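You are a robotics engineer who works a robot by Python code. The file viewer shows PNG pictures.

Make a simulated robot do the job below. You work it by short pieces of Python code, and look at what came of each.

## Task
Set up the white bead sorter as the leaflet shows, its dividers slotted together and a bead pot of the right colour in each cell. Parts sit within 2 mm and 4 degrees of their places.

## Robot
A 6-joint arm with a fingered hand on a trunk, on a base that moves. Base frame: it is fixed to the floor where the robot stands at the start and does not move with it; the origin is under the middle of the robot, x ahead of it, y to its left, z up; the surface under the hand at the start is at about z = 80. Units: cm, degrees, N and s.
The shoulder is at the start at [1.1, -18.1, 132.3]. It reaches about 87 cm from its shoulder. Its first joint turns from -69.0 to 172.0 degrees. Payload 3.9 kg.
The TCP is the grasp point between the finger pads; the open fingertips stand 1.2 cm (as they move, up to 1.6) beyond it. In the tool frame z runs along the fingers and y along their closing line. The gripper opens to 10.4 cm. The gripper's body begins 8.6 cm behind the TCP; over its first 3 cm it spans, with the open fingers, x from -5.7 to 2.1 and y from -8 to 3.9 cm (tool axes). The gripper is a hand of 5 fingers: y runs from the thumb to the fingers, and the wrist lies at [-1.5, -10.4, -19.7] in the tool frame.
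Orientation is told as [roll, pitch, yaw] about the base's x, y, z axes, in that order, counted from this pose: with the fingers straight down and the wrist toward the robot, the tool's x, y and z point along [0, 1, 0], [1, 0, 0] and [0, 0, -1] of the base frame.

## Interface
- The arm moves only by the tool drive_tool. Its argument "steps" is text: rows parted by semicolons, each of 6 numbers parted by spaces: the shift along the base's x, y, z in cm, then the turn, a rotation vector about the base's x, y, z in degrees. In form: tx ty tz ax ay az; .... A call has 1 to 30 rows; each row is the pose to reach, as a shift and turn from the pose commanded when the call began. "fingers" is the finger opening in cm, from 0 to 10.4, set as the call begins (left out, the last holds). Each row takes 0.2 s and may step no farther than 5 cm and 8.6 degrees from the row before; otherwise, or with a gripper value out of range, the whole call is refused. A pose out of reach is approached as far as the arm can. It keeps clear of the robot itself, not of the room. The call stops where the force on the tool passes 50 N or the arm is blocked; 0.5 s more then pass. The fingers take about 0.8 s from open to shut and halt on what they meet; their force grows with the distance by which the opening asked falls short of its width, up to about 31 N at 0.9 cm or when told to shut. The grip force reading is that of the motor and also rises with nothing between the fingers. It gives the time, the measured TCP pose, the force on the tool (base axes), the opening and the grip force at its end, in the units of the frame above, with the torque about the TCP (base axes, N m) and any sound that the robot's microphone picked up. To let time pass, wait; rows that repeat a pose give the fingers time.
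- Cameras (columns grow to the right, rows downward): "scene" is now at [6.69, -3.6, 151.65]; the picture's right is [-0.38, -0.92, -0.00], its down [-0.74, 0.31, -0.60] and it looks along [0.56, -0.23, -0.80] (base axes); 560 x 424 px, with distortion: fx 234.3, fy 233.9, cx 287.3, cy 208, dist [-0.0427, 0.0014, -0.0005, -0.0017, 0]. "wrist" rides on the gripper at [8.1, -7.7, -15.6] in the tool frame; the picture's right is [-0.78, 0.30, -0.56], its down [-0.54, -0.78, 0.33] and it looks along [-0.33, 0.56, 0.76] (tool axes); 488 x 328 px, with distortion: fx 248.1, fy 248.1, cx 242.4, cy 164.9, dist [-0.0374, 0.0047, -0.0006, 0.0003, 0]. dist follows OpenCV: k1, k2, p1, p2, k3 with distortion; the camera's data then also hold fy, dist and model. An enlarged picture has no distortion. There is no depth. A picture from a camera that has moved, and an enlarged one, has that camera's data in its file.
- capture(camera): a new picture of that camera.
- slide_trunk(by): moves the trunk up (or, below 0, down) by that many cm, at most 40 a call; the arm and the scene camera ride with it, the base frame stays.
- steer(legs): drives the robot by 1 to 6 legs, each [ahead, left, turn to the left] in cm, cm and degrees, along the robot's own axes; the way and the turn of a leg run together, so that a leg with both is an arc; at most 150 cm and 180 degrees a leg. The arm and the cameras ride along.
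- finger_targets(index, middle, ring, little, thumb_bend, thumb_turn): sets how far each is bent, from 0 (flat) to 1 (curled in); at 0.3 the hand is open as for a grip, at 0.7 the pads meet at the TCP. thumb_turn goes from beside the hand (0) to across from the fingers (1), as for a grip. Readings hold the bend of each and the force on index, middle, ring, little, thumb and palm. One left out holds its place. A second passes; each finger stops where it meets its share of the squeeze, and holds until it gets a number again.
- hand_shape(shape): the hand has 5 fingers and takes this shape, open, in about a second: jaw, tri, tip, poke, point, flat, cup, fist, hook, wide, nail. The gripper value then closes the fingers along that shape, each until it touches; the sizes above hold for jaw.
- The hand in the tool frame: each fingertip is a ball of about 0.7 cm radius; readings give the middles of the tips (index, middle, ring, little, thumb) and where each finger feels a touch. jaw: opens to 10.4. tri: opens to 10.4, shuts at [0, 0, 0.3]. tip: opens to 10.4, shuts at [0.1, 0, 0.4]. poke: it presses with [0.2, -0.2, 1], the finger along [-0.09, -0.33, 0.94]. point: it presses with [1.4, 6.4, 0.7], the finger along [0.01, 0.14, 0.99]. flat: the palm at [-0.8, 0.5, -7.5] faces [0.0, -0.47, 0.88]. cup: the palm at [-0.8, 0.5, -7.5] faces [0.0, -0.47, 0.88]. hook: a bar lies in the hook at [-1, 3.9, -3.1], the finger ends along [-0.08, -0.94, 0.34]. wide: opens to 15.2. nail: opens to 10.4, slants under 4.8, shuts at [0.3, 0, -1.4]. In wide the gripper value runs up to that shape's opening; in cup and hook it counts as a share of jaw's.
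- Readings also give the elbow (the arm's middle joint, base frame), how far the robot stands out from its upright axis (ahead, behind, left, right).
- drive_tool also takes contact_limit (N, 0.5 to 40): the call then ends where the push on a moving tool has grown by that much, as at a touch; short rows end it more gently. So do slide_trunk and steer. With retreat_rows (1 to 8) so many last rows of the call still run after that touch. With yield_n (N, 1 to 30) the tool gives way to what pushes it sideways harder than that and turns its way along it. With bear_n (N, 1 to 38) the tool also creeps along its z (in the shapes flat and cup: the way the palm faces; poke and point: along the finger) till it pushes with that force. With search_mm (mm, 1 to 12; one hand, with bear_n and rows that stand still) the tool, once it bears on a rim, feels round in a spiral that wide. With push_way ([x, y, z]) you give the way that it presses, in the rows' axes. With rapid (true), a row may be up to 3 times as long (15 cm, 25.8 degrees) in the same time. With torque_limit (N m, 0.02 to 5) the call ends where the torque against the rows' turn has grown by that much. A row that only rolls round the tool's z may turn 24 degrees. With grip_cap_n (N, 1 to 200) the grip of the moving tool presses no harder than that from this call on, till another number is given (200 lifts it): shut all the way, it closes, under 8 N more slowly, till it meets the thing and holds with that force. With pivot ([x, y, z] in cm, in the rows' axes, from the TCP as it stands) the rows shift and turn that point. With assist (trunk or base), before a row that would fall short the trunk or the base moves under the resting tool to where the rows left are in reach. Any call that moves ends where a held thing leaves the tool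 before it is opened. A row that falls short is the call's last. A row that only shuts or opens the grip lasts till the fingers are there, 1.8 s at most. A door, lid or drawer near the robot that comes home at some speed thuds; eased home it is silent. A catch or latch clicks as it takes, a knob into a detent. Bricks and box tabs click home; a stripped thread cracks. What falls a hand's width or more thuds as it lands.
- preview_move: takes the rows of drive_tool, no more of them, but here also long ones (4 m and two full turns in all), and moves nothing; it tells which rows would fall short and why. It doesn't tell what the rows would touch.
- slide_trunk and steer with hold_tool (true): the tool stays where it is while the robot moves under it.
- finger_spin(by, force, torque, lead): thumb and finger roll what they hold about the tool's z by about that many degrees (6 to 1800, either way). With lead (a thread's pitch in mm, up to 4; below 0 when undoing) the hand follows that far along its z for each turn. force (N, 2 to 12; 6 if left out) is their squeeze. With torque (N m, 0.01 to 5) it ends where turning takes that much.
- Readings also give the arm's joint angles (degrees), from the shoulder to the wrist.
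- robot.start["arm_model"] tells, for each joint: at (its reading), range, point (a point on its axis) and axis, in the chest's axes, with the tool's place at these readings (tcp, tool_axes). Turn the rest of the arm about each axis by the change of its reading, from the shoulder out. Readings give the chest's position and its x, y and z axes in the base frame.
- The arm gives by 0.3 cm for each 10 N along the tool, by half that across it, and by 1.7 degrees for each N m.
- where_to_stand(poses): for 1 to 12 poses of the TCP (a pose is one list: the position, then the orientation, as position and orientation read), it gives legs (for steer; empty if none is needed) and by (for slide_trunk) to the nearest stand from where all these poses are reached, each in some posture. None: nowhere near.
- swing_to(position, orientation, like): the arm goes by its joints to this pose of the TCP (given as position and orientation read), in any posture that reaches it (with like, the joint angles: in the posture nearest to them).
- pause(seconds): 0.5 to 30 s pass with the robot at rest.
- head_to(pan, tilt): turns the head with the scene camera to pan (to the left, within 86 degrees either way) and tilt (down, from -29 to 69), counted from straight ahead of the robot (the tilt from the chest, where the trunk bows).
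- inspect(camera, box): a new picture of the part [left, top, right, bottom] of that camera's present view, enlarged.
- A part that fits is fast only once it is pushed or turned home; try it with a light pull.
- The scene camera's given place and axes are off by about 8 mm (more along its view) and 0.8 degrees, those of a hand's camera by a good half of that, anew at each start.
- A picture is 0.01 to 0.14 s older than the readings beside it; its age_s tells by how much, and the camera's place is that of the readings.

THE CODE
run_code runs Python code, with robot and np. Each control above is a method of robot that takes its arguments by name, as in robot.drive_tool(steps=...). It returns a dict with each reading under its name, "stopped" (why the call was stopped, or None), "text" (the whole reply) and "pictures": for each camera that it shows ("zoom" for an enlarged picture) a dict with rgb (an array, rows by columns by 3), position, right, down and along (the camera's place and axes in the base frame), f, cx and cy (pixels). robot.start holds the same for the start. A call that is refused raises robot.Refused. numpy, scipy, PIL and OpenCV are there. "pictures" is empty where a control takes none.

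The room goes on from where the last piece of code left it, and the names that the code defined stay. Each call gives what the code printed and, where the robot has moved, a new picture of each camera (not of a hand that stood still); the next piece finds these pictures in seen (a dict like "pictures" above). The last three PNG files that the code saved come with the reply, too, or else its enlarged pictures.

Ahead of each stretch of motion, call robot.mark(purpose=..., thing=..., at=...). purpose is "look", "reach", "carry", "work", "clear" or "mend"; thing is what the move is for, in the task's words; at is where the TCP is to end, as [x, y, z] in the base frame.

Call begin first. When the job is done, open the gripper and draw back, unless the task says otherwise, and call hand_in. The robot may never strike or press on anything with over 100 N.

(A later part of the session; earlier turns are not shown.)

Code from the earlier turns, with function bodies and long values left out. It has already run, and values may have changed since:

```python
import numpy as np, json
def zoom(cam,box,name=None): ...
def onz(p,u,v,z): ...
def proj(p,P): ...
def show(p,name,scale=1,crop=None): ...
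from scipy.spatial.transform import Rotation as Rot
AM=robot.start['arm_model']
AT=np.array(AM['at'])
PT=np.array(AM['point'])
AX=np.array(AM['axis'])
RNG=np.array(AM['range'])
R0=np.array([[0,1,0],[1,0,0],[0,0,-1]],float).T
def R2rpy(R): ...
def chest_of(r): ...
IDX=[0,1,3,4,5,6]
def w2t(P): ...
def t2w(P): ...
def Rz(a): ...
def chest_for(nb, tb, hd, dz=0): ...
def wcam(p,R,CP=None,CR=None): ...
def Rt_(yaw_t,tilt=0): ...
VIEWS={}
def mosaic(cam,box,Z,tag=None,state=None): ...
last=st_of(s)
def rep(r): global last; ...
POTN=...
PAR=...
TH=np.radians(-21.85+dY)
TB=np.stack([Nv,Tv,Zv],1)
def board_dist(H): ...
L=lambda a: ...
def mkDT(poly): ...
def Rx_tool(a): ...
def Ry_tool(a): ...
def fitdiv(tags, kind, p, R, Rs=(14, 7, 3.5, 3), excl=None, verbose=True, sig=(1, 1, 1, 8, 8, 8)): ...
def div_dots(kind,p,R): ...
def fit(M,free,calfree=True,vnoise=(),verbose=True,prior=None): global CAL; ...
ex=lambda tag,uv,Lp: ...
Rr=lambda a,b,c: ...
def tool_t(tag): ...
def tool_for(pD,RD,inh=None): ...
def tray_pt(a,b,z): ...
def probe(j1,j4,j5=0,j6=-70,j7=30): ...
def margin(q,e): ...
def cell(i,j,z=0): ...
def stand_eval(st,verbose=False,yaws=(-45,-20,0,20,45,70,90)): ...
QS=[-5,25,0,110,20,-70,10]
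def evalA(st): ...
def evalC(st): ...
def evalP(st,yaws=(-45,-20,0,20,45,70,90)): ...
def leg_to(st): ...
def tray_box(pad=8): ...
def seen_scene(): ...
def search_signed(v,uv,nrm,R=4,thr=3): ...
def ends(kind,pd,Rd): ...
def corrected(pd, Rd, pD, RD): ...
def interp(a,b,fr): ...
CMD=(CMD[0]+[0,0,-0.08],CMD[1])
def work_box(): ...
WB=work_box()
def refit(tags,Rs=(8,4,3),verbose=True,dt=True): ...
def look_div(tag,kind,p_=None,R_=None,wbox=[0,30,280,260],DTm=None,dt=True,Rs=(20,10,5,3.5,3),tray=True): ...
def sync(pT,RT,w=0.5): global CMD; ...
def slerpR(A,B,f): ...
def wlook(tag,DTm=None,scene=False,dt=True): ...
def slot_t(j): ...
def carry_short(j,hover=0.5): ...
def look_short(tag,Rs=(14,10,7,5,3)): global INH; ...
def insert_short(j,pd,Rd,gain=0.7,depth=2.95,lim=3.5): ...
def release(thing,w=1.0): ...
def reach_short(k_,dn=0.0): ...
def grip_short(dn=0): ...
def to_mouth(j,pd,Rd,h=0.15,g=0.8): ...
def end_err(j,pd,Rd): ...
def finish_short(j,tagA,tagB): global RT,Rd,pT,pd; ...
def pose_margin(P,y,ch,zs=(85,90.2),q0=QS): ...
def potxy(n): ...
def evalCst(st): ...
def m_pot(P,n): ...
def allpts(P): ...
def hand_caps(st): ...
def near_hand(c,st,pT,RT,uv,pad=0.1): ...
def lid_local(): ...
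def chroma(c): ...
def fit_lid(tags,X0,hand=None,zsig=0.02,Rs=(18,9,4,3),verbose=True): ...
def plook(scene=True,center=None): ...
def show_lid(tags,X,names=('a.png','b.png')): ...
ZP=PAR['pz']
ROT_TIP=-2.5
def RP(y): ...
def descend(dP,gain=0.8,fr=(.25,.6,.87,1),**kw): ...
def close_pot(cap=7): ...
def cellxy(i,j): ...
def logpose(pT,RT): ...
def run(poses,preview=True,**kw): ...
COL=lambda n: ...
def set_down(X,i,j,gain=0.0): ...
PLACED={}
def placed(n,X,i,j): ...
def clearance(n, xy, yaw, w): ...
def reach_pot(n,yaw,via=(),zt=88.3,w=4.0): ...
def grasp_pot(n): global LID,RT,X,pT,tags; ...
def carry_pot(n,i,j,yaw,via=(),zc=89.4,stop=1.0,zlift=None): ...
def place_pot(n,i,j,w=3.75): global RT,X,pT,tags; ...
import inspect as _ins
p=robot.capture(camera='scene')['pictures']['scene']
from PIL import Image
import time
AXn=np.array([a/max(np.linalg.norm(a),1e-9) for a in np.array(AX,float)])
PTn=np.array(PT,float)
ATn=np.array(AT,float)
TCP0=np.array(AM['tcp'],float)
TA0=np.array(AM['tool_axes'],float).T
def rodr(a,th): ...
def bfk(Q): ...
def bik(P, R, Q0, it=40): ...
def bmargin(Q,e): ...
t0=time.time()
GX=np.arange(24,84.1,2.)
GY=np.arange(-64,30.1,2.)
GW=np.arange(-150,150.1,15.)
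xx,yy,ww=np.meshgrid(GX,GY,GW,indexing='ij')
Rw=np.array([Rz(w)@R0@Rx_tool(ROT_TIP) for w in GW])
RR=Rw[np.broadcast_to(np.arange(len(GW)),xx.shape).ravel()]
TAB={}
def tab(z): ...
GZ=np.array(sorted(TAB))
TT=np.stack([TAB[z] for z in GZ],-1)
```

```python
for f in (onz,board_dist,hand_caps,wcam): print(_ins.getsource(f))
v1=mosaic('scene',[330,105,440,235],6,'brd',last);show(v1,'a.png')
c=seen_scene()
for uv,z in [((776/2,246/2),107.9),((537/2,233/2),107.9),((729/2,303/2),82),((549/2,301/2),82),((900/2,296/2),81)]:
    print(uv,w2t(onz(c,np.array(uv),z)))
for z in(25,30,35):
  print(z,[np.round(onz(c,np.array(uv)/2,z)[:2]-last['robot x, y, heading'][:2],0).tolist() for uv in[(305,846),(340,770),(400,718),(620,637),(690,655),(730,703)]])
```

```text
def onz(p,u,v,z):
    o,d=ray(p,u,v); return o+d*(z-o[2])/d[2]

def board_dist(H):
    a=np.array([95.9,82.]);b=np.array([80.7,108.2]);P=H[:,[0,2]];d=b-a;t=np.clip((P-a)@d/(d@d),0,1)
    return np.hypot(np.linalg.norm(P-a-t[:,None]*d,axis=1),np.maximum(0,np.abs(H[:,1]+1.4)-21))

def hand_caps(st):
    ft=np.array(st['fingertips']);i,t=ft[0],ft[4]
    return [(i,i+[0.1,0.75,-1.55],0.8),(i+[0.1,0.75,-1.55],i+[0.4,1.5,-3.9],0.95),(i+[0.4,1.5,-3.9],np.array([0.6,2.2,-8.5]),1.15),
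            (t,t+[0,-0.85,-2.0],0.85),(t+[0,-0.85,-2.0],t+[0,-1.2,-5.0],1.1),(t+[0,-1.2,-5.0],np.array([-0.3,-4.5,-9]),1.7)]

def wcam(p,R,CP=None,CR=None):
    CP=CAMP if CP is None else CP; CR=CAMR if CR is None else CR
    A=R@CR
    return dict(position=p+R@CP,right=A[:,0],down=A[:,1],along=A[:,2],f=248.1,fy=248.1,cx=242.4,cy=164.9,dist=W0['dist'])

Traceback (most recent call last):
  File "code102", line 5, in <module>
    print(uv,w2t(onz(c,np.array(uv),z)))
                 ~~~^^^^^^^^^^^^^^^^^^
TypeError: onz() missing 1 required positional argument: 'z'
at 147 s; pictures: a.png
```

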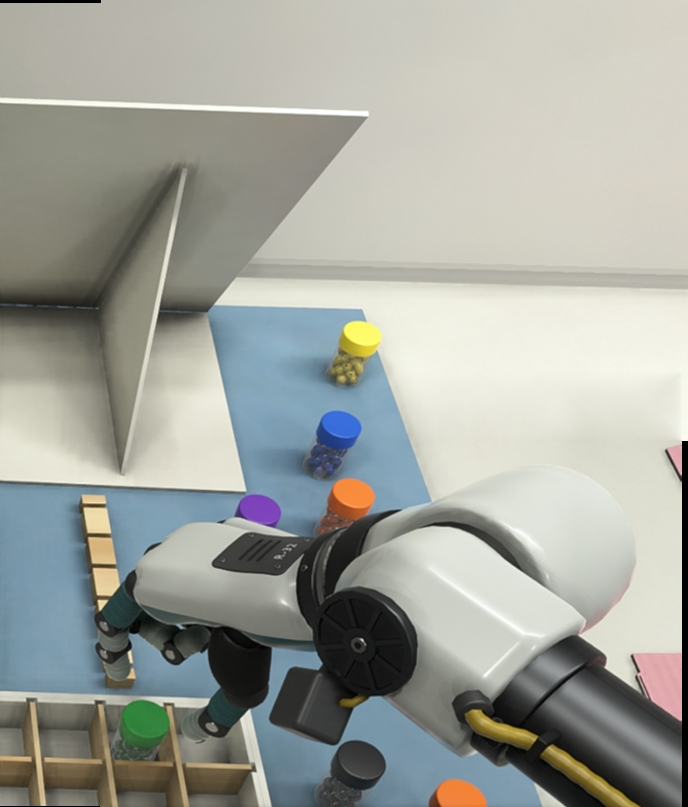

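```python
c=seen_scene()
for uv,z in [((776/2,246/2),107.9),((537/2,233/2),107.9),((729/2,303/2),82),((549/2,301/2),82),((900/2,296/2),81.1)]:
    print(uv,w2t(onz(c,*uv,z)))
for z in(25,30,35):
  print(z,[np.round(onz(c,uv[0]/2,uv[1]/2,z)[:2]-last['robot x, y, heading'][:2],0).tolist() for uv in[(305,846),(340,770),(400,718),(620,637),(690,655),(730,703)]])
HS=np.array([[0,3,-1,1.2],[0,-3,-1,1.2],[0.3,4,-4,1.3],[-2,2.5,-6,3.2],[0,2,-8.5,2.6],[-3.5,2,-8.5,2.6],[-1.5,-3,-12,4.5],[0,-4.5,-7,2.2],[8.6,-8.5,-16.7,2.8],[-1.5,-7,-15.5,4.5],[-1.5,-10.4,-19.7,6.5],[-6,-9,-18,5.5]])
def hand_board(P,yaw):
    R=TB.T@RP(yaw);H=np.array(P,float)+HS[:,:3]@R.T
    return (board_dist(H)-HS[:,3]).min()
for n_ in('yellowR','blueR1','orangeR1','purpleR','purpleL'):
    print(n_,[(y,round(min(hand_board(np.r_[potxy(n_),z],y) for z in(85.2,88,91)),1)) for y in range(-45,91,15)])
from scipy.interpolate import RegularGridInterpolator as RGI
MI=RGI((GX,GY,GW,GZ),np.clip(TT,-25,30),bounds_error=False,fill_value=-25)
def mg(st,P,yaws,z):
    ch=chest_for(*st);p=(t2w(np.c_[P,np.broadcast_to(z,len(P))])-ch[0])@ch[1]
    return MI(np.c_[p[:,0],p[:,1],np.asarray(yaws)+np.degrees(TH)-st[2],p[:,2]])
YS=np.arange(-90,151,15.)
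def best_yaw(st,xy,ys,zs=(85.2,90.5)):
    ys=np.array(ys,float);m=np.min([mg(st,np.tile(xy,(len(ys),1)),ys,z) for z in zs],0);return m.max(),ys[m.argmax()]
res_=[]
for nb in(0,3,6):
  for tb in range(-50,12,4):
    for hd in range(-50,61,10):
      for dz in(0,-4,-8,-12,-16):
        st=(nb,tb,hd,dz)
        a=best_yaw(st,potxy('yellowR'),[10,20,30,45,60])
        if a[0]<0: continue
        b=[best_yaw(st,cellxy(0,j),[-45,45,135]) for j in(1,2,4)]+[best_yaw(st,potxy(n_),YS) for n_ in('blueR1','orangeR1')]
        res_.append((min([a[0]]+[x[0] for x in b]),st,a,b))
res_.sort(key=lambda r:-r[0])
for r in res_[:25]: print(round(r[0],1),r[1],np.round(r[2]),np.round(r[3]).tolist())
```

```text
(388.0, 123.0) [ 79.32 -20.81 107.9 ]
(268.5, 116.5) [ 81.01  19.49 107.9 ]
(364.5, 151.5) [ 96.82 -22.57  82.  ]
(274.5, 150.5) [95.51 19.45 82.  ]
(450.0, 148.0) [103.31 -66.59  81.1 ]
25 [[12.0, 52.0], [23.0, 45.0], [29.0, 31.0], [30.0, -24.0], [20.0, -39.0], [8.0, -43.0]]
30 [[11.0, 50.0], [22.0, 43.0], [28.0, 29.0], [29.0, -23.0], [20.0, -37.0], [8.0, -41.0]]
35 [[11.0, 48.0], [22.0, 41.0], [27.0, 28.0], [28.0, -22.0], [19.0, -36.0], [8.0, -40.0]]
yellowR [(-45, np.float64(-4.2)), (-30, np.float64(-2.2)), (-15, np.float64(-2.2)), (0, np.float64(-1.5)), (15, np.float64(1.4)), (30, np.float64(4.5)), (45, np.float64(4.6)), (60, np.float64(4.1)), (75, np.float64(3.8)), (90, np.float64(3.4))]
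blueR1 [(-45, np.float64(-0.8)), (-30, np.float64(2.3)), (-15, np.float64(4.4)), (0, np.float64(4.0)), (15, np.float64(3.7)), (30, np.float64(3.5)), (45, np.float64(3.3)), (60, np.float64(2.8)), (75, np.float64(2.4)), (90, np.float64(1.7))]
orangeR1 [(-45, np.float64(5.5)), (-30, np.float64(8.6)), (-15, np.float64(8.3)), (0, np.float64(8.1)), (15, np.float64(8.0)), (30, np.float64(7.9)), (45, np.float64(7.3)), (60, np.float64(6.6)), (75, np.float64(6.1)), (90, np.float64(6.0))]
purpleR [(-45, np.float64(7.2)), (-30, np.float64(8.7)), (-15, np.float64(8.6)), (0, np.float64(8.5)), (15, np.float64(7.8)), (30, np.float64(7.2)), (45, np.float64(6.8)), (60, np.float64(6.6)), (75, np.float64(5.6)), (90, np.float64(3.2))]
purpleL [(-45, np.float64(9.4)), (-30, np.float64(9.2)), (-15, np.float64(9.0)), (0, np.float64(9.0)), (15, np.float64(8.2)), (30, np.float64(7.7)), (45, np.float64(7.2)), (60, np.float64(4.2)), (75, np.float64(1.3)), (90, np.float64(-1.5))]
5.0 (6, -50, 40, -16) [29. 20.] [[5.0, 45.0], [6.0, 135.0], [7.0, 45.0], [30.0, 60.0], [29.0, 60.0]]
4.9 (6, -50, 40, -8) [ 9. 20.] [[5.0, 45.0], [15.0, 135.0], [7.0, 135.0], [30.0, 30.0], [30.0, 45.0]]
4.9 (6, -50, 40, -12) [24. 20.] [[5.0, 45.0], [10.0, 135.0], [6.0, 45.0], [30.0, 60.0], [30.0, 60.0]]
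4.7 (6, -34, 30, -4) [20. 10.] [[7.0, 135.0], [5.0, 135.0], [6.0, 135.0], [30.0, 30.0], [30.0, 30.0]]
4.2 (6, -38, 30, -4) [ 6. 10.] [[11.0, 135.0], [7.0, 135.0], [4.0, 135.0], [30.0, 15.0], [30.0, 30.0]]
2.3 (3, -38, 30, -12) [ 2. 10.] [[5.0, 135.0], [2.0, 45.0], [8.0, 45.0], [30.0, 30.0], [30.0, 45.0]]
1.5 (3, -38, 30, -16) [13. 20.] [[1.0, 45.0], [3.0, 45.0], [8.0, 45.0], [30.0, 45.0], [29.0, 60.0]]
1.0 (6, -38, 30, -8) [23. 20.] [[7.0, 135.0], [1.0, 135.0], [1.0, 45.0], [30.0, 30.0], [30.0, 45.0]]
0.6 (3, -22, 20, -16) [13. 10.] [[1.0, 45.0], [5.0, 45.0], [7.0, 45.0], [30.0, 30.0], [26.0, 15.0]]
-0.2 (3, -22, 20, -12) [ 1. 10.] [[-0.0, 45.0], [5.0, 45.0], [11.0, 45.0], [30.0, 15.0], [29.0, 15.0]]
-0.5 (6, -18, 20, -16) [30. 10.] [[-1.0, 45.0], [3.0, 45.0], [1.0, 135.0], [25.0, 0.0], [16.0, 0.0]]
-1.5 (6, -42, 30, -12) [25. 20.] [[8.0, 135.0], [2.0, 135.0], [-1.0, 45.0], [30.0, 45.0], [30.0, 60.0]]
-1.5 (6, -18, 20, -12) [29. 10.] [[-1.0, 45.0], [5.0, 45.0], [2.0, 135.0], [29.0, 0.0], [23.0, 0.0]]
-1.9 (6, -34, 30, -8) [29. 20.] [[1.0, 135.0], [-2.0, 45.0], [5.0, 45.0], [30.0, 15.0], [29.0, 30.0]]
-1.9 (6, -42, 30, -8) [ 9. 20.] [[-1.0, 135.0], [7.0, 135.0], [-2.0, 45.0], [30.0, 30.0], [30.0, 60.0]]
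-2.2 (6, -18, 20, -8) [25. 10.] [[-2.0, 45.0], [4.0, 45.0], [6.0, 45.0], [30.0, 0.0], [28.0, 0.0]]
-2.5 (6, -18, 20, -4) [ 4. 10.] [[-3.0, 45.0], [2.0, 45.0], [11.0, 45.0], [30.0, -15.0], [30.0, 0.0]]
-2.9 (6, -34, 30, -16) [30. 20.] [[-3.0, 45.0], [-1.0, 45.0], [4.0, 45.0], [29.0, 30.0], [23.0, 30.0]]
-3.2 (6, -10, 10, -16) [ 6. 10.] [[-1.0, 45.0], [-0.0, 45.0], [-3.0, 45.0], [30.0, 30.0], [25.0, 0.0]]
-3.3 (3, -26, 20, -16) [ 9. 10.] [[-3.0, 45.0], [1.0, 45.0], [6.0, 45.0], [30.0, 30.0], [29.0, 45.0]]
-3.4 (6, -34, 30, -12) [30. 20.] [[-3.0, 45.0], [-1.0, 45.0], [7.0, 45.0], [30.0, 30.0], [27.0, 30.0]]
-3.5 (6, -38, 30, -12) [29. 20.] [[2.0, 135.0], [-3.0, 45.0], [2.0, 45.0], [30.0, 45.0], [30.0, 45.0]]
-4.1 (6, -38, 30, -16) [30. 20.] [[-4.0, 45.0], [-3.0, 45.0], [3.0, 45.0], [30.0, 45.0], [29.0, 60.0]]
-4.1 (6, -42, 30, -16) [29. 20.] [[4.0, 135.0], [-4.0, 45.0], [-1.0, 45.0], [29.0, 45.0], [28.0, 60.0]]
-4.5 (6, -46, 30, -12) [ 4. 20.] [[-4.0, 45.0], [8.0, 135.0], [-3.0, 45.0], [30.0, 45.0], [29.0, 60.0]]
at 147 s; pictures: none, as the robot has not moved
```

```python
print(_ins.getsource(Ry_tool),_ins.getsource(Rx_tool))
def RPT(y,tilt=0): return Rt_(y)@Ry_tool(tilt)@Rx_tool(ROT_TIP)
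print(TB.T@RPT(0,10))
t0=time.time()
GZ2=np.array([-51,-45,-39,-33,-27.])
MIS={0:MI}
def mktab(tilt):
    Rw=np.array([Rz(w)@R0@Ry_tool(tilt)@Rx_tool(ROT_TIP) for w in GW]);RR=Rw[np.broadcast_to(np.arange(len(GW)),xx.shape).ravel()]
    T=[]
    for z in GZ2:
        Q,e=bik(np.c_[xx.ravel(),yy.ravel(),np.full(xx.size,z)],RR,QS,it=24);T.append(bmargin(Q,e).reshape(xx.shape))
    T=np.stack(T,-1);print(tilt,(T>5).mean((0,1,2)).round(2))
    MIS[tilt]=RGI((GX,GY,GW,GZ2),np.clip(T,-25,30),bounds_error=False,fill_value=-25)
for tl in(-12,12): mktab(tl)
print(time.time()-t0)
def hand_board(P,yaw,tilt=0):
    R=TB.T@RPT(yaw,tilt);H=np.array(P,float)+HS[:,:3]@R.T
    return (board_dist(H)-HS[:,3]).min()
for tl in(-12,0,12): print(tl,[(y,float(round(min(hand_board(np.r_[potxy('yellowR'),z],y,tl) for z in(85.2,88,91)),1))) for y in range(-45,61,15)])
```

```text
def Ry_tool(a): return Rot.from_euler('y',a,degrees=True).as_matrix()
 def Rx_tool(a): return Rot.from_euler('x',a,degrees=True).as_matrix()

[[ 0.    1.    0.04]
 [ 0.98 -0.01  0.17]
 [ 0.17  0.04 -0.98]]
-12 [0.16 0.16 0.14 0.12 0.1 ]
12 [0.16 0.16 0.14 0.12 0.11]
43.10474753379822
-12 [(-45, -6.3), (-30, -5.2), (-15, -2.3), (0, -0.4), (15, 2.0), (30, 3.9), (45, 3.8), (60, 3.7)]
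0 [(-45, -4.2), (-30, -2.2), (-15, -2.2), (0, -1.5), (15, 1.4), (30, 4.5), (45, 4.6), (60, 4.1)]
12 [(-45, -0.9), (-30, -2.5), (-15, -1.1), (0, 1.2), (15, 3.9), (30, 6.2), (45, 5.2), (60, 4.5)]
at 147 s; pictures: none, as the robot has not moved
```

```python
def mg(st,P,yaws,z,tilt=0):
    ch=chest_for(*st);p=(t2w(np.c_[P,np.broadcast_to(z,len(P))])-ch[0])@ch[1]
    return MIS[tilt](np.c_[p[:,0],p[:,1],np.asarray(yaws)+np.degrees(TH)-st[2],p[:,2]])
def yaw_m(st,xy,ys,zs=(85.2,90.3),tilt=0):
    ys=np.array(ys,float);return np.min([mg(st,np.tile(xy,(len(ys),1)),ys,z,tilt) for z in zs],0)
def best_yaw(st,xy,ys,zs=(85.2,90.3),tilt=0):
    m=yaw_m(st,xy,ys,zs,tilt);return m.max(),ys[m.argmax()]
for j in(1,2,4): print(j,[(y,round(float(clearance('orangeR1',cellxy(0,j),y,3.7)),1)) for y in range(0,91,10)])
YC=[-50,-40,-30,-15,0,15,30,40,50,130,140]
t0=time.time();res_=[]
for nb in(2,4,6):
  for tb in range(-46,12,3):
    for hd in range(-40,56,5):
      for dz in(2,-2,-6,-10,-14):
        st=(nb,tb,hd,dz)
        a=best_yaw(st,potxy('yellowR'),[22,30,45,60],zs=(85.2,89.5))
        if a[0]<2: continue
        b=[best_yaw(st,cellxy(0,j),YC) for j in(1,2,4)]+[best_yaw(st,potxy(n_),YS[(YS>-30)&(YS<76)]) for n_ in('blueR1','orangeR1')]
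        res_.append((min([a[0]]+[x[0] for x in b]),st,a,b))
res_.sort(key=lambda r:-r[0]);print(time.time()-t0,len(res_))
for r in res_[:30]: print(round(r[0],1),r[1],np.round(r[2]),np.round(r[3]).tolist())
```

```text
1 [(0, 2.5), (10, 2.2), (20, 1.8), (30, 1.4), (40, 0.9), (50, 0.4), (60, -0.1), (70, -0.6), (80, -1.0), (90, -1.2)]
2 [(0, 2.6), (10, 2.3), (20, 1.8), (30, 1.4), (40, 1.0), (50, 0.5), (60, -0.1), (70, -0.6), (80, -1.0), (90, -1.2)]
4 [(0, 2.5), (10, 2.1), (20, 1.7), (30, 1.3), (40, 0.8), (50, 0.3), (60, -0.2), (70, -0.7), (80, -1.1), (90, -1.3)]
3.415759325027466 87
9.5 (6, -40, 35, -6) [21. 22.] [[13.0, 130.0], [10.0, 130.0], [10.0, 130.0], [30.0, 15.0], [30.0, 30.0]]
9.1 (6, -31, 30, -2) [10. 22.] [[10.0, 130.0], [9.0, 130.0], [13.0, 130.0], [30.0, 30.0], [30.0, 15.0]]
8.6 (6, -43, 35, -6) [14. 22.] [[16.0, 130.0], [12.0, 130.0], [9.0, 130.0], [30.0, 15.0], [30.0, 30.0]]
5.9 (4, -43, 35, -14) [18. 22.] [[9.0, 130.0], [6.0, 50.0], [11.0, 50.0], [30.0, 30.0], [30.0, 45.0]]
5.8 (4, -43, 35, -10) [ 6. 22.] [[13.0, 130.0], [8.0, 130.0], [9.0, 50.0], [30.0, 15.0], [30.0, 30.0]]
5.7 (6, -37, 30, -6) [20. 22.] [[10.0, 130.0], [7.0, 130.0], [6.0, 130.0], [30.0, 15.0], [30.0, 30.0]]
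5.4 (6, -43, 35, -10) [26. 22.] [[11.0, 130.0], [7.0, 130.0], [5.0, 50.0], [30.0, 30.0], [30.0, 45.0]]
5.3 (6, -40, 35, -10) [29. 22.] [[8.0, 130.0], [5.0, 130.0], [8.0, 50.0], [30.0, 15.0], [30.0, 30.0]]
5.3 (6, -34, 30, -6) [24. 22.] [[7.0, 130.0], [5.0, 130.0], [8.0, 130.0], [30.0, 15.0], [30.0, 30.0]]
5.1 (6, -31, 30, -6) [26. 22.] [[6.0, 130.0], [5.0, 130.0], [11.0, 130.0], [30.0, 15.0], [30.0, 15.0]]
5.0 (6, -34, 30, -2) [ 5. 22.] [[12.0, 130.0], [10.0, 130.0], [11.0, 130.0], [30.0, 0.0], [30.0, 30.0]]
4.7 (6, -46, 35, -10) [20. 22.] [[16.0, 130.0], [10.0, 130.0], [5.0, 130.0], [30.0, 30.0], [30.0, 60.0]]
4.4 (6, -46, 35, -14) [28. 22.] [[12.0, 130.0], [6.0, 130.0], [4.0, 50.0], [30.0, 45.0], [30.0, 60.0]]
4.3 (4, -46, 35, -14) [ 4. 22.] [[10.0, 130.0], [7.0, 130.0], [8.0, 50.0], [30.0, 30.0], [30.0, 60.0]]
4.1 (4, -34, 30, -10) [16. 22.] [[4.0, 130.0], [4.0, 50.0], [13.0, 50.0], [30.0, 15.0], [30.0, 30.0]]
3.7 (6, -13, 15, -14) [11. 22.] [[4.0, 50.0], [7.0, 50.0], [5.0, 130.0], [29.0, 0.0], [22.0, 0.0]]
3.4 (6, -40, 35, -14) [30. 22.] [[4.0, 130.0], [3.0, 50.0], [9.0, 50.0], [30.0, 30.0], [27.0, 30.0]]
3.1 (4, -37, 30, -10) [ 9. 22.] [[7.0, 130.0], [3.0, 130.0], [9.0, 50.0], [30.0, 60.0], [30.0, 30.0]]
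3.0 (6, -40, 30, -6) [ 3. 22.] [[13.0, 130.0], [9.0, 130.0], [5.0, 130.0], [30.0, 15.0], [30.0, 45.0]]
3.0 (6, -43, 35, -14) [29. 22.] [[7.0, 130.0], [3.0, 130.0], [7.0, 50.0], [30.0, 45.0], [30.0, 45.0]]
2.7 (6, -40, 35, -2) [ 3. 22.] [[17.0, 130.0], [14.0, 130.0], [13.0, 130.0], [30.0, 30.0], [30.0, 30.0]]
2.3 (4, -34, 30, -14) [25. 22.] [[2.0, 50.0], [5.0, 50.0], [11.0, 50.0], [30.0, 30.0], [28.0, 30.0]]
2.1 (6, -31, 25, -6) [13. 22.] [[4.0, 130.0], [2.0, 130.0], [4.0, 50.0], [30.0, 15.0], [30.0, 30.0]]
1.9 (6, -34, 25, -6) [ 6. 22.] [[7.0, 130.0], [4.0, 130.0], [2.0, 130.0], [30.0, 30.0], [30.0, 45.0]]
1.7 (6, -25, 25, -6) [18. 22.] [[2.0, 130.0], [2.0, 130.0], [12.0, 50.0], [30.0, 15.0], [30.0, 15.0]]
1.6 (6, -28, 25, -6) [17. 22.] [[3.0, 130.0], [2.0, 130.0], [9.0, 50.0], [30.0, 15.0], [30.0, 30.0]]
1.6 (6, -40, 30, -10) [24. 22.] [[9.0, 130.0], [4.0, 130.0], [2.0, 50.0], [30.0, 30.0], [30.0, 60.0]]
1.4 (4, -40, 30, -14) [11. 22.] [[6.0, 130.0], [1.0, 50.0], [7.0, 50.0], [30.0, 45.0], [30.0, 60.0]]
1.0 (4, -37, 30, -14) [21. 22.] [[1.0, 50.0], [3.0, 50.0], [10.0, 50.0], [30.0, 45.0], [30.0, 45.0]]
0.7 (4, -31, 25, -10) [ 6. 22.] [[1.0, 130.0], [1.0, 50.0], [10.0, 50.0], [30.0, 30.0], [30.0, 30.0]]
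at 147 s; pictures: none, as the robot has not moved
```

```python
def path_m(st,A,ya,B,yb,z=89.7,via=None):
    pts=[np.r_[A,ya]]+([np.array(via,float)] if via is not None else [])+[np.r_[B,yb]]
    P=np.concatenate([np.linspace(pts[k],pts[k+1],9) for k in range(len(pts)-1)])
    return mg(st,P[:,:2],P[:,2],z).min()
def best_pair(st,A,YA,B,YB,z=89.7):
    ma,mb=yaw_m(st,A,YA),yaw_m(st,B,YB);best=(-30,0,0)
    for ia in np.argsort(-ma):
        if ma[ia]<=best[0]: break
        for ib in np.argsort(-mb):
            if mb[ib]<=best[0]: break
            m=min(ma[ia],mb[ib],path_m(st,A,YA[ia],B,YB[ib],z))
            if m>best[0]: best=(m,YA[ia],YB[ib])
    return best
YP=np.array([-20,-10,0,10,20,30,45,60]);YC1=np.array([-45,-30,-15,0,15,30,45])
t0=time.time();res2=[]
for nb in(2,4,6):
  for tb in range(-22,14,3):
    for hd in range(-30,41,5):
      for dz in(3,0,-4,-8):
        st=(nb,tb,hd,dz)
        if best_yaw(st,potxy('blueR1'),YP)[0]<4 or best_yaw(st,cellxy(0,1),YC1)[0]<4 or best_yaw(st,cellxy(0,4),YC1)[0]<4: continue
        a=best_pair(st,potxy('orangeR1'),YP,cellxy(0,1),YC1);b=best_pair(st,potxy('blueR1'),YP,cellxy(0,4),YC1)
        y=[best_yaw((nb,tb,hd,d),potxy('yellowR'),[20,30,45],zs=(85.2,89.5))[0] for d in(-8,-14,-19)]
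        res2.append((min(a[0],b[0]),st,a,b,y))
res2.sort(key=lambda r:-r[0]);print(time.time()-t0,len(res2))
for r in res2[:40]: print(round(r[0],1),r[1],np.round(r[2]),np.round(r[3]),np.round(r[4]))
```

```text
2.9457156658172607 231
19.3 (4, 2, 10, 0) [ 20. -20.  45.] [ 19. -10. -15.] [-25. -25. -25.]
18.9 (6, 8, 5, 0) [ 19. -20.  45.] [ 20. -20. -30.] [-25. -25. -25.]
18.0 (6, 5, 5, 0) [ 19. -20.  45.] [ 18. -10. -15.] [-25. -25. -25.]
17.6 (2, -4, 15, 0) [ 18. -20.  45.] [ 19. -10.   0.] [-25. -25. -25.]
17.1 (2, -1, 10, -4) [ 20. -20.  45.] [ 17.   0. -15.] [-25. -25. -25.]
17.0 (6, -1, 15, 3) [ 17. -20.  45.] [ 18. -20.   0.] [-25. -25. -25.]
16.9 (6, 2, 10, 3) [ 17. -20.  45.] [ 20. -10.  15.] [-25. -25. -25.]
16.8 (6, 2, 10, 0) [ 17. -20.  45.] [ 17. -10. -15.] [-25. -25. -25.]
16.5 (6, 11, 0, -4) [ 17. -10.  45.] [ 17. -20. -30.] [-25. -25. -25.]
16.4 (2, -1, 10, 0) [ 17. -20.  45.] [ 16. -10.  30.] [-25. -25. -25.]
15.9 (2, 2, 5, -4) [ 20. -20.  45.] [ 16. -10.   0.] [-25. -25. -25.]
15.9 (4, 5, 5, -4) [ 18. -20.  45.] [ 16. -10. -15.] [-25. -25. -25.]
15.5 (6, 8, 0, -4) [ 17. -20.  45.] [ 15. -10. -15.] [-25. -25. -25.]
15.4 (2, -4, 15, -4) [ 19. -20.  45.] [ 15. -10. -15.] [-25. -25. -25.]
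15.2 (4, 2, 5, -4) [ 17. -10.  45.] [ 15. -10. -15.] [-25. -25. -25.]
15.2 (2, 2, 0, -8) [ 15. -10.  45.] [ 16. -10.  45.] [-25. -25. -25.]
15.1 (6, 11, -5, -8) [ 15. -10.  45.] [ 15. -20. -30.] [-25. -25. -25.]
15.0 (2, -1, 5, -8) [ 16. -10.  45.] [ 15. -10.   0.] [-25. -25. -25.]
15.0 (2, -7, 15, -4) [ 15. -20.  45.] [ 15. -10.   0.] [-25. -25. -25.]
15.0 (4, 2, 5, 0) [15. 10. 45.] [ 17. -10.  30.] [-25. -25. -25.]
14.9 (2, 2, 5, -8) [ 19. -10.  45.] [ 15. -10. -15.] [-25. -25. -25.]
14.9 (6, -1, 15, 0) [ 16. -20.  45.] [ 15. -20. -15.] [-25. -25. -25.]
14.9 (4, -1, 10, 0) [ 15. -20.  45.] [18.  0.  0.] [-25. -25. -25.]
14.9 (4, -4, 15, 0) [ 15. -20.  45.] [ 17. -10.   0.] [-25. -25. -25.]
14.9 (4, 2, 10, -4) [ 16. -20.  45.] [ 15. -10. -30.] [-25. -25. -25.]
14.8 (2, -4, 15, 3) [ 16. -10.  45.] [ 15. -10.  30.] [-25. -25. -25.]
14.8 (4, -1, 10, -4) [ 17. -20.  45.] [ 15.   0. -15.] [-25. -25. -25.]
14.8 (2, -10, 20, -4) [ 16. -20.  45.] [ 15. -10.   0.] [-25. -25. -25.]
14.5 (6, 8, -5, -4) [ 16. -10.  45.] [ 14. -20.  45.] [-25. -25. -25.]
14.4 (2, -4, 10, -4) [ 14. -20.  45.] [17.  0.  0.] [-25. -25. -25.]
14.1 (6, 5, 0, -4) [16.  0. 45.] [ 14. -10. -15.] [-25. -25. -25.]
14.0 (6, 8, -5, -8) [ 16. -10.  45.] [ 14. -10. -15.] [-25. -25. -25.]
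14.0 (4, 5, 0, -8) [ 17. -10.  45.] [ 14. -10. -15.] [-25. -25. -25.]
13.8 (2, -1, 5, -4) [14. 10. 45.] [ 16. -20.  45.] [-25. -25. -25.]
13.7 (6, 5, 5, -4) [ 14. -20.  45.] [ 14. -10. -30.] [-25. -25. -25.]
13.7 (2, -10, 20, 0) [ 14. -20.  45.] [19.  0. 15.] [-25. -25. -25.]
13.7 (6, 8, 5, -4) [ 14. -20.  45.] [ 14. -10. -30.] [-25. -25. -25.]
13.6 (4, 8, 0, -8) [ 16. -10.  45.] [ 14. -10. -15.] [-25. -25. -25.]
13.6 (2, 5, 5, -8) [ 17. -20.  45.] [ 14. -10. -15.] [-25. -25. -25.]
13.4 (2, -1, 10, -8) [ 16. -20.  45.] [ 13. -20. -15.] [-25. -25. -25.]
at 147 s; pictures: none, as the robot has not moved
```

```python
YALL=np.arange(-90,136,15.)
def pick_yaws(n_):
    return np.array([y for y in YALL if clearance(n_,potxy(n_),y,4.0)>0.45 and hand_board(np.r_[potxy(n_),85.2],y)>2.5 and hand_board(np.r_[potxy(n_),90.5],y)>2.5])
PY={n_:pick_yaws(n_) for n_ in POTN if n_ not in PLACED and n_!='black'}
for k,v in PY.items(): print(k,v)
YD=np.array([-45,45,135.])
res3=[];t0=time.time()
for nb in np.arange(-4,6.1,1):
  for tb in range(-6,20,2):
    for hd in range(-20,26,3):
      for dz in(3,0,-3,-6):
        st=(nb,tb,hd,dz);m=99;d={}
        for k in ['blueR1','pink','orangeR2']+[k for k in PY if k not in('yellowR','blueR1','pink','orangeR2')]:
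            d[k]=best_yaw(st,potxy(k),PY[k]);m=min(m,d[k][0])
            if m<0: break
        if m<0: continue
        for i in(2,1,0):
            for j in range(5):
                if (i,j) in PLACED.values(): continue
                d[i,j]=best_yaw(st,cellxy(i,j),YD);m=min(m,d[i,j][0])
            if m<-5: break
        res3.append((m,st,d))
res3.sort(key=lambda r:-r[0]);print(time.time()-t0,len(res3))
for r in res3[:6]: print(round(r[0],1),r[1],{k:(int(v[0]),int(v[1])) for k,v in r[2].items()})
ry=[]
for nb in(4,6):
  for tb in range(-40,5,2):
    for hd in range(0,56,3):
        a=best_yaw((nb,tb,hd,0),potxy('yellowR'),[20,25,30],zs=(85.2,89.5))
        if a[0]>6: ry.append((abs(tb-5)+abs(hd-7)*0.5,(nb,tb,hd),a))
ry.sort(key=lambda r:r[0]);print(ry[:8])
for dz in(-5,-10,-15):
  ry=[]
  for tb in range(-40,8,2):
    for hd in range(0,56,3):
        a=best_yaw((6,tb,hd,dz),potxy('yellowR'),[20,25,30],zs=(85.2,89.5))
        if a[0]>8: ry.append((abs(tb-5)+abs(hd-7)*0.5,(6,tb,hd),np.round(a)))
  ry.sort(key=lambda r:r[0]);print(dz,ry[:4])
```

```text
pink [-90. -75. -60. -45. -30. -15.   0.  15.  30.  45.  60.  75.  90. 105. 120. 135.]
yellowL2 [-90. -75. -60. -45. -30. -15.   0.  15.  30.  45.  60.  75.  90. 105. 120. 135.]
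blueL [-90. -75. -60. -45. -30. -15.   0.  15.  30.  45.  60.  75.  90. 105. 120. 135.]
purpleL [-75. -60. -45. -30. -15.   0.  15.  30.  45.  60.]
yellowL1 [-90. -75. -60. -45. -30.  60.  75.  90. 105.]
greenL2 [-90. -75. -60. -45. -30.  60.  75.  90. 105. 120. 135.]
blueR1 [-15.   0.  15.  30.  45.  60.  75.]
purpleR [-60. -45. -30. -15.   0.  15.  30.  45.  60.  75.  90.]
blueR2 [-90. -75. -60. -45. -30. -15.   0.  15.  30.  45.  60.  75.  90. 105.]
orangeR1 [-45. -30. -15.   0.  15.  30.  45.  60.  75.  90. 105. 120.]
yellowR [ 30.  45.  60.  75.  90. 105. 120. 135.]
greenR [-90. -75. -60. -45. -30. -15.   0.  15.  30.  45.  60.  75.  90. 105. 120. 135.]
orangeR2 [-90. -75. -60. -45. -30. -15.   0.  15.  30.  45.  90. 105. 120. 135.]
4.882946729660034 225
5.0 (np.float64(5.0), 6, 7, 0) {'blueR1': (22, -15), 'pink': (5, 105), 'orangeR2': (5, 135), 'yellowL2': (12, 90), 'blueL': (21, 90), 'purpleL': (19, 60), 'yellowL1': (16, 90), 'greenL2': (13, 105), 'purpleR': (30, -30), 'blueR2': (29, -30), 'orangeR1': (30, -45), 'greenR': (22, -60), (2, 0): (7, 45), (2, 1): (7, 45), (2, 2): (7, 135), (2, 3): (13, 135), (2, 4): (12, 135), (1, 0): (12, 45), (1, 1): (13, 45), (1, 2): (8, 45), (1, 3): (6, 135), (1, 4): (11, -45), (0, 1): (19, 45), (0, 2): (19, 45), (0, 4): (13, -45)}
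4.5 (np.float64(6.0), 6, 7, 3) {'blueR1': (13, -15), 'pink': (4, 105), 'orangeR2': (15, -60), 'yellowL2': (12, 105), 'blueL': (21, 90), 'purpleL': (18, 60), 'yellowL1': (15, 90), 'greenL2': (14, 105), 'purpleR': (30, -30), 'blueR2': (30, -30), 'orangeR1': (30, -45), 'greenR': (26, -60), (2, 0): (6, 45), (2, 1): (10, 45), (2, 2): (11, 45), (2, 3): (14, 135), (2, 4): (16, 135), (1, 0): (10, 45), (1, 1): (16, 45), (1, 2): (16, 45), (1, 3): (8, 135), (1, 4): (11, 135), (0, 1): (21, 45), (0, 2): (22, 45), (0, 4): (11, -45)}
4.2 (np.float64(3.0), 2, 10, 0) {'blueR1': (20, -15), 'pink': (7, 105), 'orangeR2': (9, -60), 'yellowL2': (12, 90), 'blueL': (22, 90), 'purpleL': (21, 60), 'yellowL1': (18, 90), 'greenL2': (16, 105), 'purpleR': (30, 0), 'blueR2': (29, -30), 'orangeR1': (29, -30), 'greenR': (24, -45), (2, 0): (4, 45), (2, 1): (9, 45), (2, 2): (8, 45), (2, 3): (12, 135), (2, 4): (16, 135), (1, 0): (9, 45), (1, 1): (15, 45), (1, 2): (15, 45), (1, 3): (7, 135), (1, 4): (9, 135), (0, 1): (21, 45), (0, 2): (21, 45), (0, 4): (12, -45)}
4.2 (np.float64(4.0), 4, 7, 0) {'blueR1': (16, -15), 'pink': (4, 105), 'orangeR2': (9, -60), 'yellowL2': (10, 90), 'blueL': (19, 90), 'purpleL': (16, 60), 'yellowL1': (16, 90), 'greenL2': (13, 105), 'purpleR': (30, -30), 'blueR2': (29, -30), 'orangeR1': (30, -45), 'greenR': (26, -45), (2, 0): (4, 45), (2, 1): (9, 45), (2, 2): (7, 45), (2, 3): (9, 135), (2, 4): (14, 135), (1, 0): (8, 45), (1, 1): (15, 45), (1, 2): (14, 45), (1, 3): (6, 45), (1, 4): (7, -45), (0, 1): (20, 45), (0, 2): (21, 45), (0, 4): (11, -45)}
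4.1 (np.float64(0.0), 0, 10, -6) {'blueR1': (16, -15), 'pink': (5, 90), 'orangeR2': (5, 135), 'yellowL2': (11, 90), 'blueL': (21, 75), 'purpleL': (18, 45), 'yellowL1': (16, 75), 'greenL2': (16, 90), 'purpleR': (29, 0), 'blueR2': (29, -15), 'orangeR1': (30, -15), 'greenR': (22, -45), (2, 0): (6, 45), (2, 1): (7, 45), (2, 2): (5, 45), (2, 3): (6, 135), (2, 4): (11, 135), (1, 0): (12, 45), (1, 1): (14, 45), (1, 2): (12, 45), (1, 3): (4, -45), (1, 4): (4, -45), (0, 1): (21, 45), (0, 2): (20, 45), (0, 4): (6, -45)}
3.6 (np.float64(2.0), 4, 7, -3) {'blueR1': (7, -15), 'pink': (4, 105), 'orangeR2': (6, 135), 'yellowL2': (13, 90), 'blueL': (21, 75), 'purpleL': (16, 45), 'yellowL1': (16, 90), 'greenL2': (14, 90), 'purpleR': (30, -15), 'blueR2': (29, -30), 'orangeR1': (30, -30), 'greenR': (25, -45), (2, 0): (7, 45), (2, 1): (7, 45), (2, 2): (6, 45), (2, 3): (5, 135), (2, 4): (11, 135), (1, 0): (12, 45), (1, 1): (14, 45), (1, 2): (13, 45), (1, 3): (3, -45), (1, 4): (10, -45), (0, 1): (21, 45), (0, 2): (20, 45), (0, 4): (12, -45)}
[]
-5 [(37.5, (6, -24, 24), array([13., 20.])), (39.5, (6, -26, 24), array([13., 20.])), (41.5, (6, -28, 24), array([12., 20.])), (43.0, (6, -28, 27), array([20., 20.]))]
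-10 [(26.5, (6, -16, 18), array([15., 20.])), (27.0, (6, -18, 15), array([10., 20.])), (28.5, (6, -18, 18), array([17., 20.])), (29.0, (6, -20, 15), array([10., 20.]))]
-15 [(21.0, (6, -12, 15), array([11., 20.])), (23.0, (6, -14, 15), array([22., 20.])), (23.5, (6, -16, 12), array([13., 20.])), (25.0, (6, -16, 15), array([23., 20.]))]
at 147 s; pictures: none, as the robot has not moved
```

```python
def seg_cost(A,B): 
    d=np.asarray(B,float)-np.asarray(A,float);return np.sqrt(np.maximum(np.hypot(d[...,0],d[...,1])/3.5,np.abs(d[...,2])/8.)**2+0.15*((d[...,0]**2+d[...,1]**2)/3.5**2+(d[...,2]/8.)**2))
def mgc(ch,hd,P,z):
    sh=P.shape[:-1];P=P.reshape(-1,3);p=(t2w(np.c_[P[:,:2],np.full(len(P),z)])-ch[0])@ch[1]
    return MI(np.c_[p[:,0],p[:,1],P[:,2]+np.degrees(TH)-hd,p[:,2]]).reshape(sh)
def pen(m,m0=11): return np.where(m<2,100-m,0)+np.maximum(0,m0-m)*0.9
def route(ch,hd,A,B,z=90.,m0=11):
    A,B=np.array(A,float),np.array(B,float);f=np.linspace(0,1,15)[:,None]
    m=mgc(ch,hd,A+(B-A)*f,z);ends_=min(m[0],m[-1],m0+1)-1
    best=(float(seg_cost(A,B)+pen(m[1:-1].min(),ends_)),[],float(m.min()))
    if m.min()>=ends_: return best
    V=np.array([A+(B-A)*u+[dn,dt,dy] for u in(.3,.5,.7) for dn in(0,3,6,9,13,17) for dt in(-8,-4,0,4,8) for dy in(-30,-15,0,15,30)])
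    V=V[V[:,0]<70]
    # rounded corner: quadratic blend near the via
    f=np.linspace(0,1,9)[None,:,None]
    P=np.concatenate([A+(V[:,None]-A)*f,V[:,None]+(B-V[:,None])*f],1);P[:,8]=P[:,9]=0.5*P[:,8]+0.25*(P[:,7]+P[:,10])
    mm=mgc(ch,hd,P,z)[:,1:-1].min(1);c_=seg_cost(A,V)+seg_cost(V,B)+pen(mm,ends_)+0.3;k=c_.argmin()
    if c_[k]<best[0]: best=(float(c_[k]),[tuple(np.round(V[k],1))],float(min(mm[k],m[0],m[-1])))
    return best
def chain(ch,hd,start,stops,m0=11,verbose=True,top=5):
    # stops: list of (label, xy, yaws); dynamic programme over the yaws
    cur=[(0.,np.array(start,float),[])]
    for lab,xy,ys in stops:
        ys=np.array(ys,float);Pq=np.c_[np.tile(xy,(len(ys),1)),ys];m=np.minimum(mgc(ch,hd,Pq,85.2),mgc(ch,hd,Pq,90.3));nx=[]
        ok=np.where(m>=min(m.max()-0.01,5))[0]
        for k in ok:
            opts=[]
            for c_,p_,h_ in cur:
                r_=route(ch,hd,p_,Pq[k],m0=m0);opts.append((c_+r_[0]+float(pen(m[k],m0)),Pq[k],h_+[(lab,ys[k],r_[1],round(r_[2]),round(m[k]),round(r_[0],1))]))
            nx.append(min(opts,key=lambda o:o[0]))
        cur=sorted(nx,key=lambda o:o[0])[:top]
    b=cur[0]
    if verbose:
        for h in b[2]: print('  ',h[0],'yaw',h[1],'via',[tuple(map(float,v)) for v in h[2]],'path m',h[3],'m',h[4],'cost',h[5])
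    return b
def ride(st,pose=None):
    # table pose (n,t,yaw) of the hand after the base has gone to st
    x,y,h=last['robot x, y, heading'];p,R=pose or CMD;d=Rz(st[2]-h)@(p-[x,y,0])+t2w([st[0],st[1],0])
    Rt=TB.T@Rz(st[2]-h)@R;return np.r_[w2t(d)[:2],np.degrees(np.arctan2(Rt[1,1],Rt[0,1]))]
t0=time.time();out=[]
for st in[(4,2,10,0),(4,0,12,0),(5,2,10,0),(6,5,5,0),(2,-4,15,0),(4,-1,10,0),(4,4,8,0),(5,-2,12,0),(3,0,10,0)]:
    b=chain(chest_for(*st),st[2],ride(st),[('orangeR1',potxy('orangeR1'),np.arange(-30,46,15)),('c01',cellxy(0,1),YC1),('blueR1',potxy('blueR1'),np.arange(-10,41,10)),('c04',cellxy(0,4),YC1)],m0=14,verbose=False)
    print(st,round(b[0],1),[(h[0],int(h[1]),len(h[2]),h[3],h[4]) for h in b[2]],ride(st))
print(time.time()-t0)
print(chest_for(-0.27,11.45,3.3),chest_of(last))
```

```text
(4, 2, 10, 0) 34.6 [('orangeR1', 45, 0, 19, 25), ('c01', 45, 0, 21, 20), ('blueR1', 10, 0, 21, 18), ('c04', 0, 0, 19, 18)] [ 60.78 -13.79  51.7 ]
(4, 0, 12, 0) 34.4 [('orangeR1', 45, 0, 18, 22), ('c01', 45, 0, 20, 19), ('blueR1', 20, 0, 20, 17), ('c04', 0, 0, 18, 18)] [ 61.3  -13.79  53.7 ]
(5, 2, 10, 0) 34.4 [('orangeR1', 45, 0, 19, 23), ('c01', 45, 0, 19, 19), ('blueR1', 10, 0, 19, 27), ('c04', 0, 0, 17, 17)] [ 61.78 -13.79  51.7 ]
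(6, 5, 5, 0) 34.0 [('orangeR1', 45, 0, 21, 20), ('c01', 45, 0, 19, 19), ('blueR1', 10, 0, 19, 18), ('c04', 0, 0, 17, 17)] [ 61.19 -15.67  46.7 ]
(2, -4, 15, 0) 34.5 [('orangeR1', 45, 0, 19, 24), ('c01', 45, 0, 20, 18), ('blueR1', 20, 0, 20, 19), ('c04', 15, 0, 19, 18)] [ 59.94 -14.78  56.7 ]
(4, -1, 10, 0) 33.9 [('orangeR1', 45, 0, 21, 27), ('c01', 45, 0, 18, 15), ('blueR1', 10, 0, 18, 26), ('c04', 15, 0, 18, 18)] [ 60.78 -16.79  51.7 ]
(4, 4, 8, 0) 34.7 [('orangeR1', 45, 0, 20, 14), ('c01', 30, 0, 17, 15), ('blueR1', 0, 0, 17, 18), ('c04', 0, 0, 19, 18)] [ 60.19 -13.76  49.7 ]
(5, -2, 12, 0) 33.7 [('orangeR1', 45, 0, 19, 22), ('c01', 45, 0, 16, 14), ('blueR1', 20, 0, 16, 26), ('c04', 15, 0, 15, 15)] [ 62.3  -15.79  53.7 ]
(3, 0, 10, 0) 34.4 [('orangeR1', 45, 0, 21, 25), ('c01', 45, 0, 20, 18), ('blueR1', 0, 0, 20, 23), ('c04', 0, 0, 20, 20)] [ 59.78 -15.79  51.7 ]
0.09009933471679688
(array([  1.16,  10.  , 132.13]), array([[ 1.  , -0.06,  0.  ],
       [ 0.06,  1.  , -0.  ],
       [-0.  ,  0.  ,  1.  ]])) (array([  0.78,   9.76, 132.13]), array([[ 1.  , -0.06,  0.  ],
       [ 0.06,  1.  , -0.  ],
       [-0.  ,  0.  ,  1.  ]]))
at 147 s; pictures: none, as the robot has not moved
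```

```python
print({k:v for k,v in robot.start.items() if k not in('pictures','arm_model','text')})
def pose_l(P,y): return [float(v) for v in t2w(P)]+[float(v) for v in R2rpy(RP(y))]
def stand_from(r):
    x,y,h=last['robot x, y, heading']
    for a,l,t in r['legs'] or []:
        d=Rz(h+t/2)@np.array([a,l,0]);x+=d[0];y+=d[1];h+=t
    return np.r_[w2t([x,y,0])[:2],h]
for ps in([pose_l([88.9,-31.2,85.3],25)],[pose_l([88.9,-31.2,85.3],45)],[pose_l([88.9,-31.2,85.3],0)],[pose_l([95,-31.2,85.3],25)],[pose_l([100,-35,85.3],10)],[pose_l([79.4,-27.6,85.3],10),pose_l([54,-2.8,85.8],45)],[pose_l([88.9,-31.2,85.3],25),pose_l([54,-6.8,85.8],45)]):
    r=robot.where_to_stand(poses=ps);print(r['text'][:300]); 
    if r.get('legs') is not None: print('   ->',stand_from(r),r.get('by'))
print(list(VIEWS)[:20])
```

```text
{'stopped': None, 'time_s': 0.0, 'position': [40.18, -25.33, 111.34], 'orientation': [0.1, 0.0, 0.0], 'ft_force': [-0.3, -0.3, -0.8], 'torque': [0.01, 0.05, 0.0], 'gripper_width': 10.35, 'gripper_force': 0.0, 'shape': 'jaw', 'bend': [0.3, 0.3, 0.3, 0.3, 0.3, 0.97], 'finger forces': [0.0, 0.1, 0.0, 0.1, 0.0, 0.0], 'fingertips': [[0.59, 5.83, 0.27], [-1.1, 5.88, 0.37], [-2.84, 5.83, -0.05], [-4.32, 5.68, -1.85], [-0.05, -5.91, 0.18]], 'joint angles': [21.9, 51.7, 0.0, 126.7, -130.1, 98.4, -151.8], 'elbow': [11.56, -43.92, 114.09], 'trunk travel left (down, up)': [-42.5, 3.2], 'robot x, y, heading': [-0.1, 0.14, 0.0], 'stands out': [47.9, 28.4, 28.4, 52.5], 'chest position': [-2.76, -0.52, 132.13], 'chest axes': [[1.0, 0.0, -0.0039], [0.0, 1.0, 0.0033], [0.0039, -0.0033, 1.0]], 'head pan, tilt': [-22.6, 52.6]}
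legs: [[-7.5, -37.5, 0.0], [0.0, 0.0, 15.0]]
by: -40.0
   -> [  8.06 -25.89  18.3 ] -40.0
legs: [[-7.5, -37.5, 0.0], [0.0, 0.0, 15.0]]
by: -40.0
   -> [  8.06 -25.89  18.3 ] -40.0
legs: [[0.0, -22.5, 0.0]]
by: -40.0
   -> [ 8.84 -9.14  3.3 ] -40.0
legs: [[-7.5, -37.5, 0.0], [0.0, 0.0, 15.0]]
by: -40.0
   -> [  8.06 -25.89  18.3 ] -40.0
legs: None
by: None
legs: [[0.0, -15.0, 0.0]]
by: -30.0
   -> [ 5.81 -2.28  3.3 ] -30.0
legs: [[0.0, -22.5, 0.0]]
by: -40.0
   -> [ 8.84 -9.14  3.3 ] -40.0
['S0', 'W0', 'S1', 'W1', 'za', 'z4', 'zb', 'z5', 'WL', 'S2', 'W2', 'W3', 'S3', 'W3t', 'W4', 'W5', 'W5z', 'S5', 'W6', 'S6']
at 147 s; pictures: scene, wrist
```

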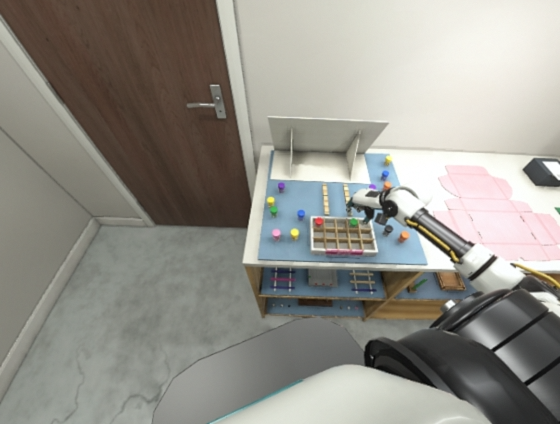

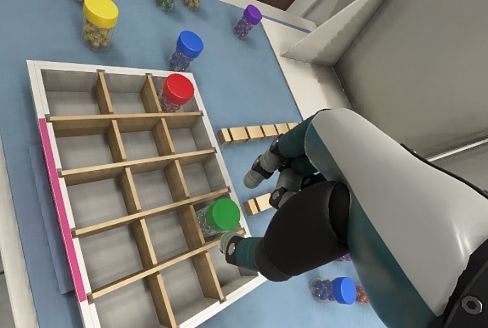

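```python
def drive_base(st,purpose,thing,**kw):
    global CMD,WB
    x,y,h=last['robot x, y, heading'];rel=(Rz(-h)@(CMD[0]-[x,y,0]),Rz(-h)@CMD[1]);p_before=Rz(-h)@(np.array(last['position'])-[x,y,0])
    end=CMD[0] if kw.get('hold_tool') else Rz(st[2])@rel[0]+t2w([st[0],st[1],0])
    robot.mark(purpose=purpose,thing=thing,at=L(end))
    r=robot.steer(legs=[leg_to(st)],**kw);rep(r)
    x,y,h=last['robot x, y, heading'];print('base',w2t([x,y,0])[:2],h,'chest',last['chest position'])
    if not kw.get('hold_tool'): CMD=(Rz(h)@rel[0]+[x,y,0],Rz(h)@rel[1])
    print('CMD-measured',CMD[0]-last['position'],R2rpy(CMD[1]),last['orientation'])
    WB=work_box();return r
print(leg_to((4.5,0,11)),ride((4.5,0,11)))
print('before',CMD[0]-last['position'],R2rpy(CMD[1]),last['orientation'])
r=drive_base((4.5,0,11),'reach','orange bead pot')
print(r['text'][:300]);print(WB)
```

```text
[-1.1021212860211786, -12.341344066326005, 7.7] [ 61.55 -14.79  52.7 ]
before [ 0.21 -0.04  0.  ] [ 0.   -2.5  24.41] [-0.2, -2.4, 24.4]
stopped None | t 148.6 | tcp(table) [ 61.03 -14.92  88.26] rpy [-0.4, -2.4, 31.8] | F [-0.27  1.29  0.5 ] T [0.0, -0.03, -0.03] | w 3.6 gf 0.1 | ff [0.0, 0.0, 0.1, 0.0, 0.0, 0.1] | q [-12.6, 53.6, 0.0, 104.5, 59.8, -47.3, -13.0]
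base [ 4.48 -0.22] 10.7 chest [1.34, -2.66, 132.2]
CMD-measured [ 0.26 -0.51 -0.11] [ 0.   -2.5  31.81] [-0.4, -2.4, 31.8]
time_s: 148.6
position: [51.88, -35.43, 88.26]
orientation: [-0.4, -2.4, 31.8]
ft_force: [0.2, 1.3, 0.5]
torque: [0.0, -0.03, -0.03]
gripper_width: 3.6
gripper_force: 0.1
shape: tip
bend: [0.54, 0.93, 0.95, 0.96, 0.55, 1.0]
finger forces: [0.0, 0.0, 0.1, 0.0, 0.0, 0.1]
fingertips: [[0.07, 2.52, 0.48
[np.float64(235.3755546012028), np.float64(179.49475410775514), np.float64(420.1768930965965), np.float64(289.533465167903)]
at 149 s; pictures: scene, wrist
```

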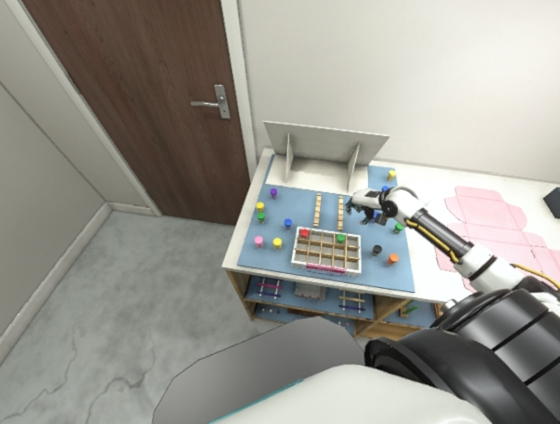

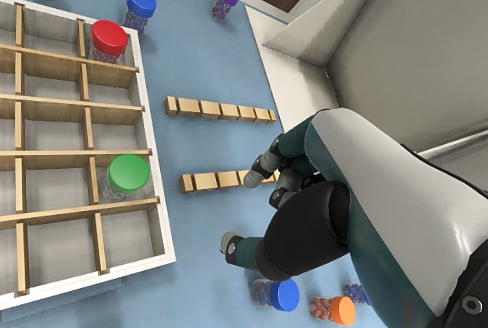

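```python
r=robot.capture(camera='scene');print([k for k in r])
if 'position' in r: rep(r);print(last['robot x, y, heading'],last['chest position'],last['chest axes'])
```

```text
['stopped', 'text', 'taken', 'pictures']
at 149 s; pictures: none, as the robot has not moved
```

```python
tags,pT,RT=plook()
print('reported wrist cam now vs after steer',VIEWS[tags[0]]['position']-r_['pictures']['wrist']['position'] if False else VIEWS[tags[0]]['position']-seen['wrist']['position'])
for n_ in('orangeR1','blueR1','blueR2','greenL1','red'):
    X=fit_lid(tags,np.r_[potxy(n_),PAR.get(n_+'_z',ZP)],(pT,RT));print(n_,None if X is None else X[:2]-potxy(n_))
show(VIEWS[tags[1]],'b.png')
b=chain(chest_of(last),last['robot x, y, heading'][2],ride((4.48,-0.22,10.7)),[('orangeR1',potxy('orangeR1'),np.arange(-30,46,15)),('c01',cellxy(0,1),np.array([-30,-15,0,15,30,40])),('blueR1',potxy('blueR1'),np.arange(-10,41,10)),('c04',cellxy(0,4),YC1)],m0=14)
for y in(0,15,30,40,45): print(y,clearance('orangeR1',potxy('orangeR1'),y,4.0),clearance('blueR1',potxy('blueR1'),y,4.0))
```

```text
52 tool [ 61.02 -15.02  88.26] [-0.23 -2.48 31.87] cmd [ 61.45 -15.31  88.15] tray [50.1  -6.81 -0.15] VN [-0.02  0.1  -0.07  0.1  -0.02  0.08]
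reported wrist cam now vs after steer [0. 0. 0.]
lid [ 72.51 -27.24  85.37] sd [0.03 0.02 0.02] n [7, 12] med 0.97
orangeR1 [-0.41 -0.26]
lid [ 79.36 -27.61  85.38] sd [0.02 0.01 0.02] n [41] med 0.13
blueR1 [ 0.01 -0.01]
lid [ 65.73 -22.84  85.38] sd [0.02 0.01 0.02] n [29] med 0.19
blueR2 [0. 0.]
lid [ 54.15 -10.86  85.85] sd [0.01 0.01 0.01] n [42, 52] med 0.24
greenL1 [0.   0.01]
lid [54.02  1.16 85.87] sd [0.   0.01 0.01] n [68, 67] med 0.3
red [ 0. -0.]
   orangeR1 yaw 45.0 via [] path m 21 m 25 cost 5.0
   c01 yaw 40.0 via [] path m 17 m 14 cost 9.4
   blueR1 yaw 20.0 via [] path m 17 m 14 cost 10.9
   c04 yaw 15.0 via [] path m 18 m 17 cost 8.7
0 1.118074635004807 1.118074635004807
15 1.4692126543904038 1.4692126543904038
30 2.1092917354240686 2.1092917354240686
40 2.625099577037806 2.625099577037806
45 2.8968915576441474 2.8968915576441474
at 149 s; pictures: b.png
```

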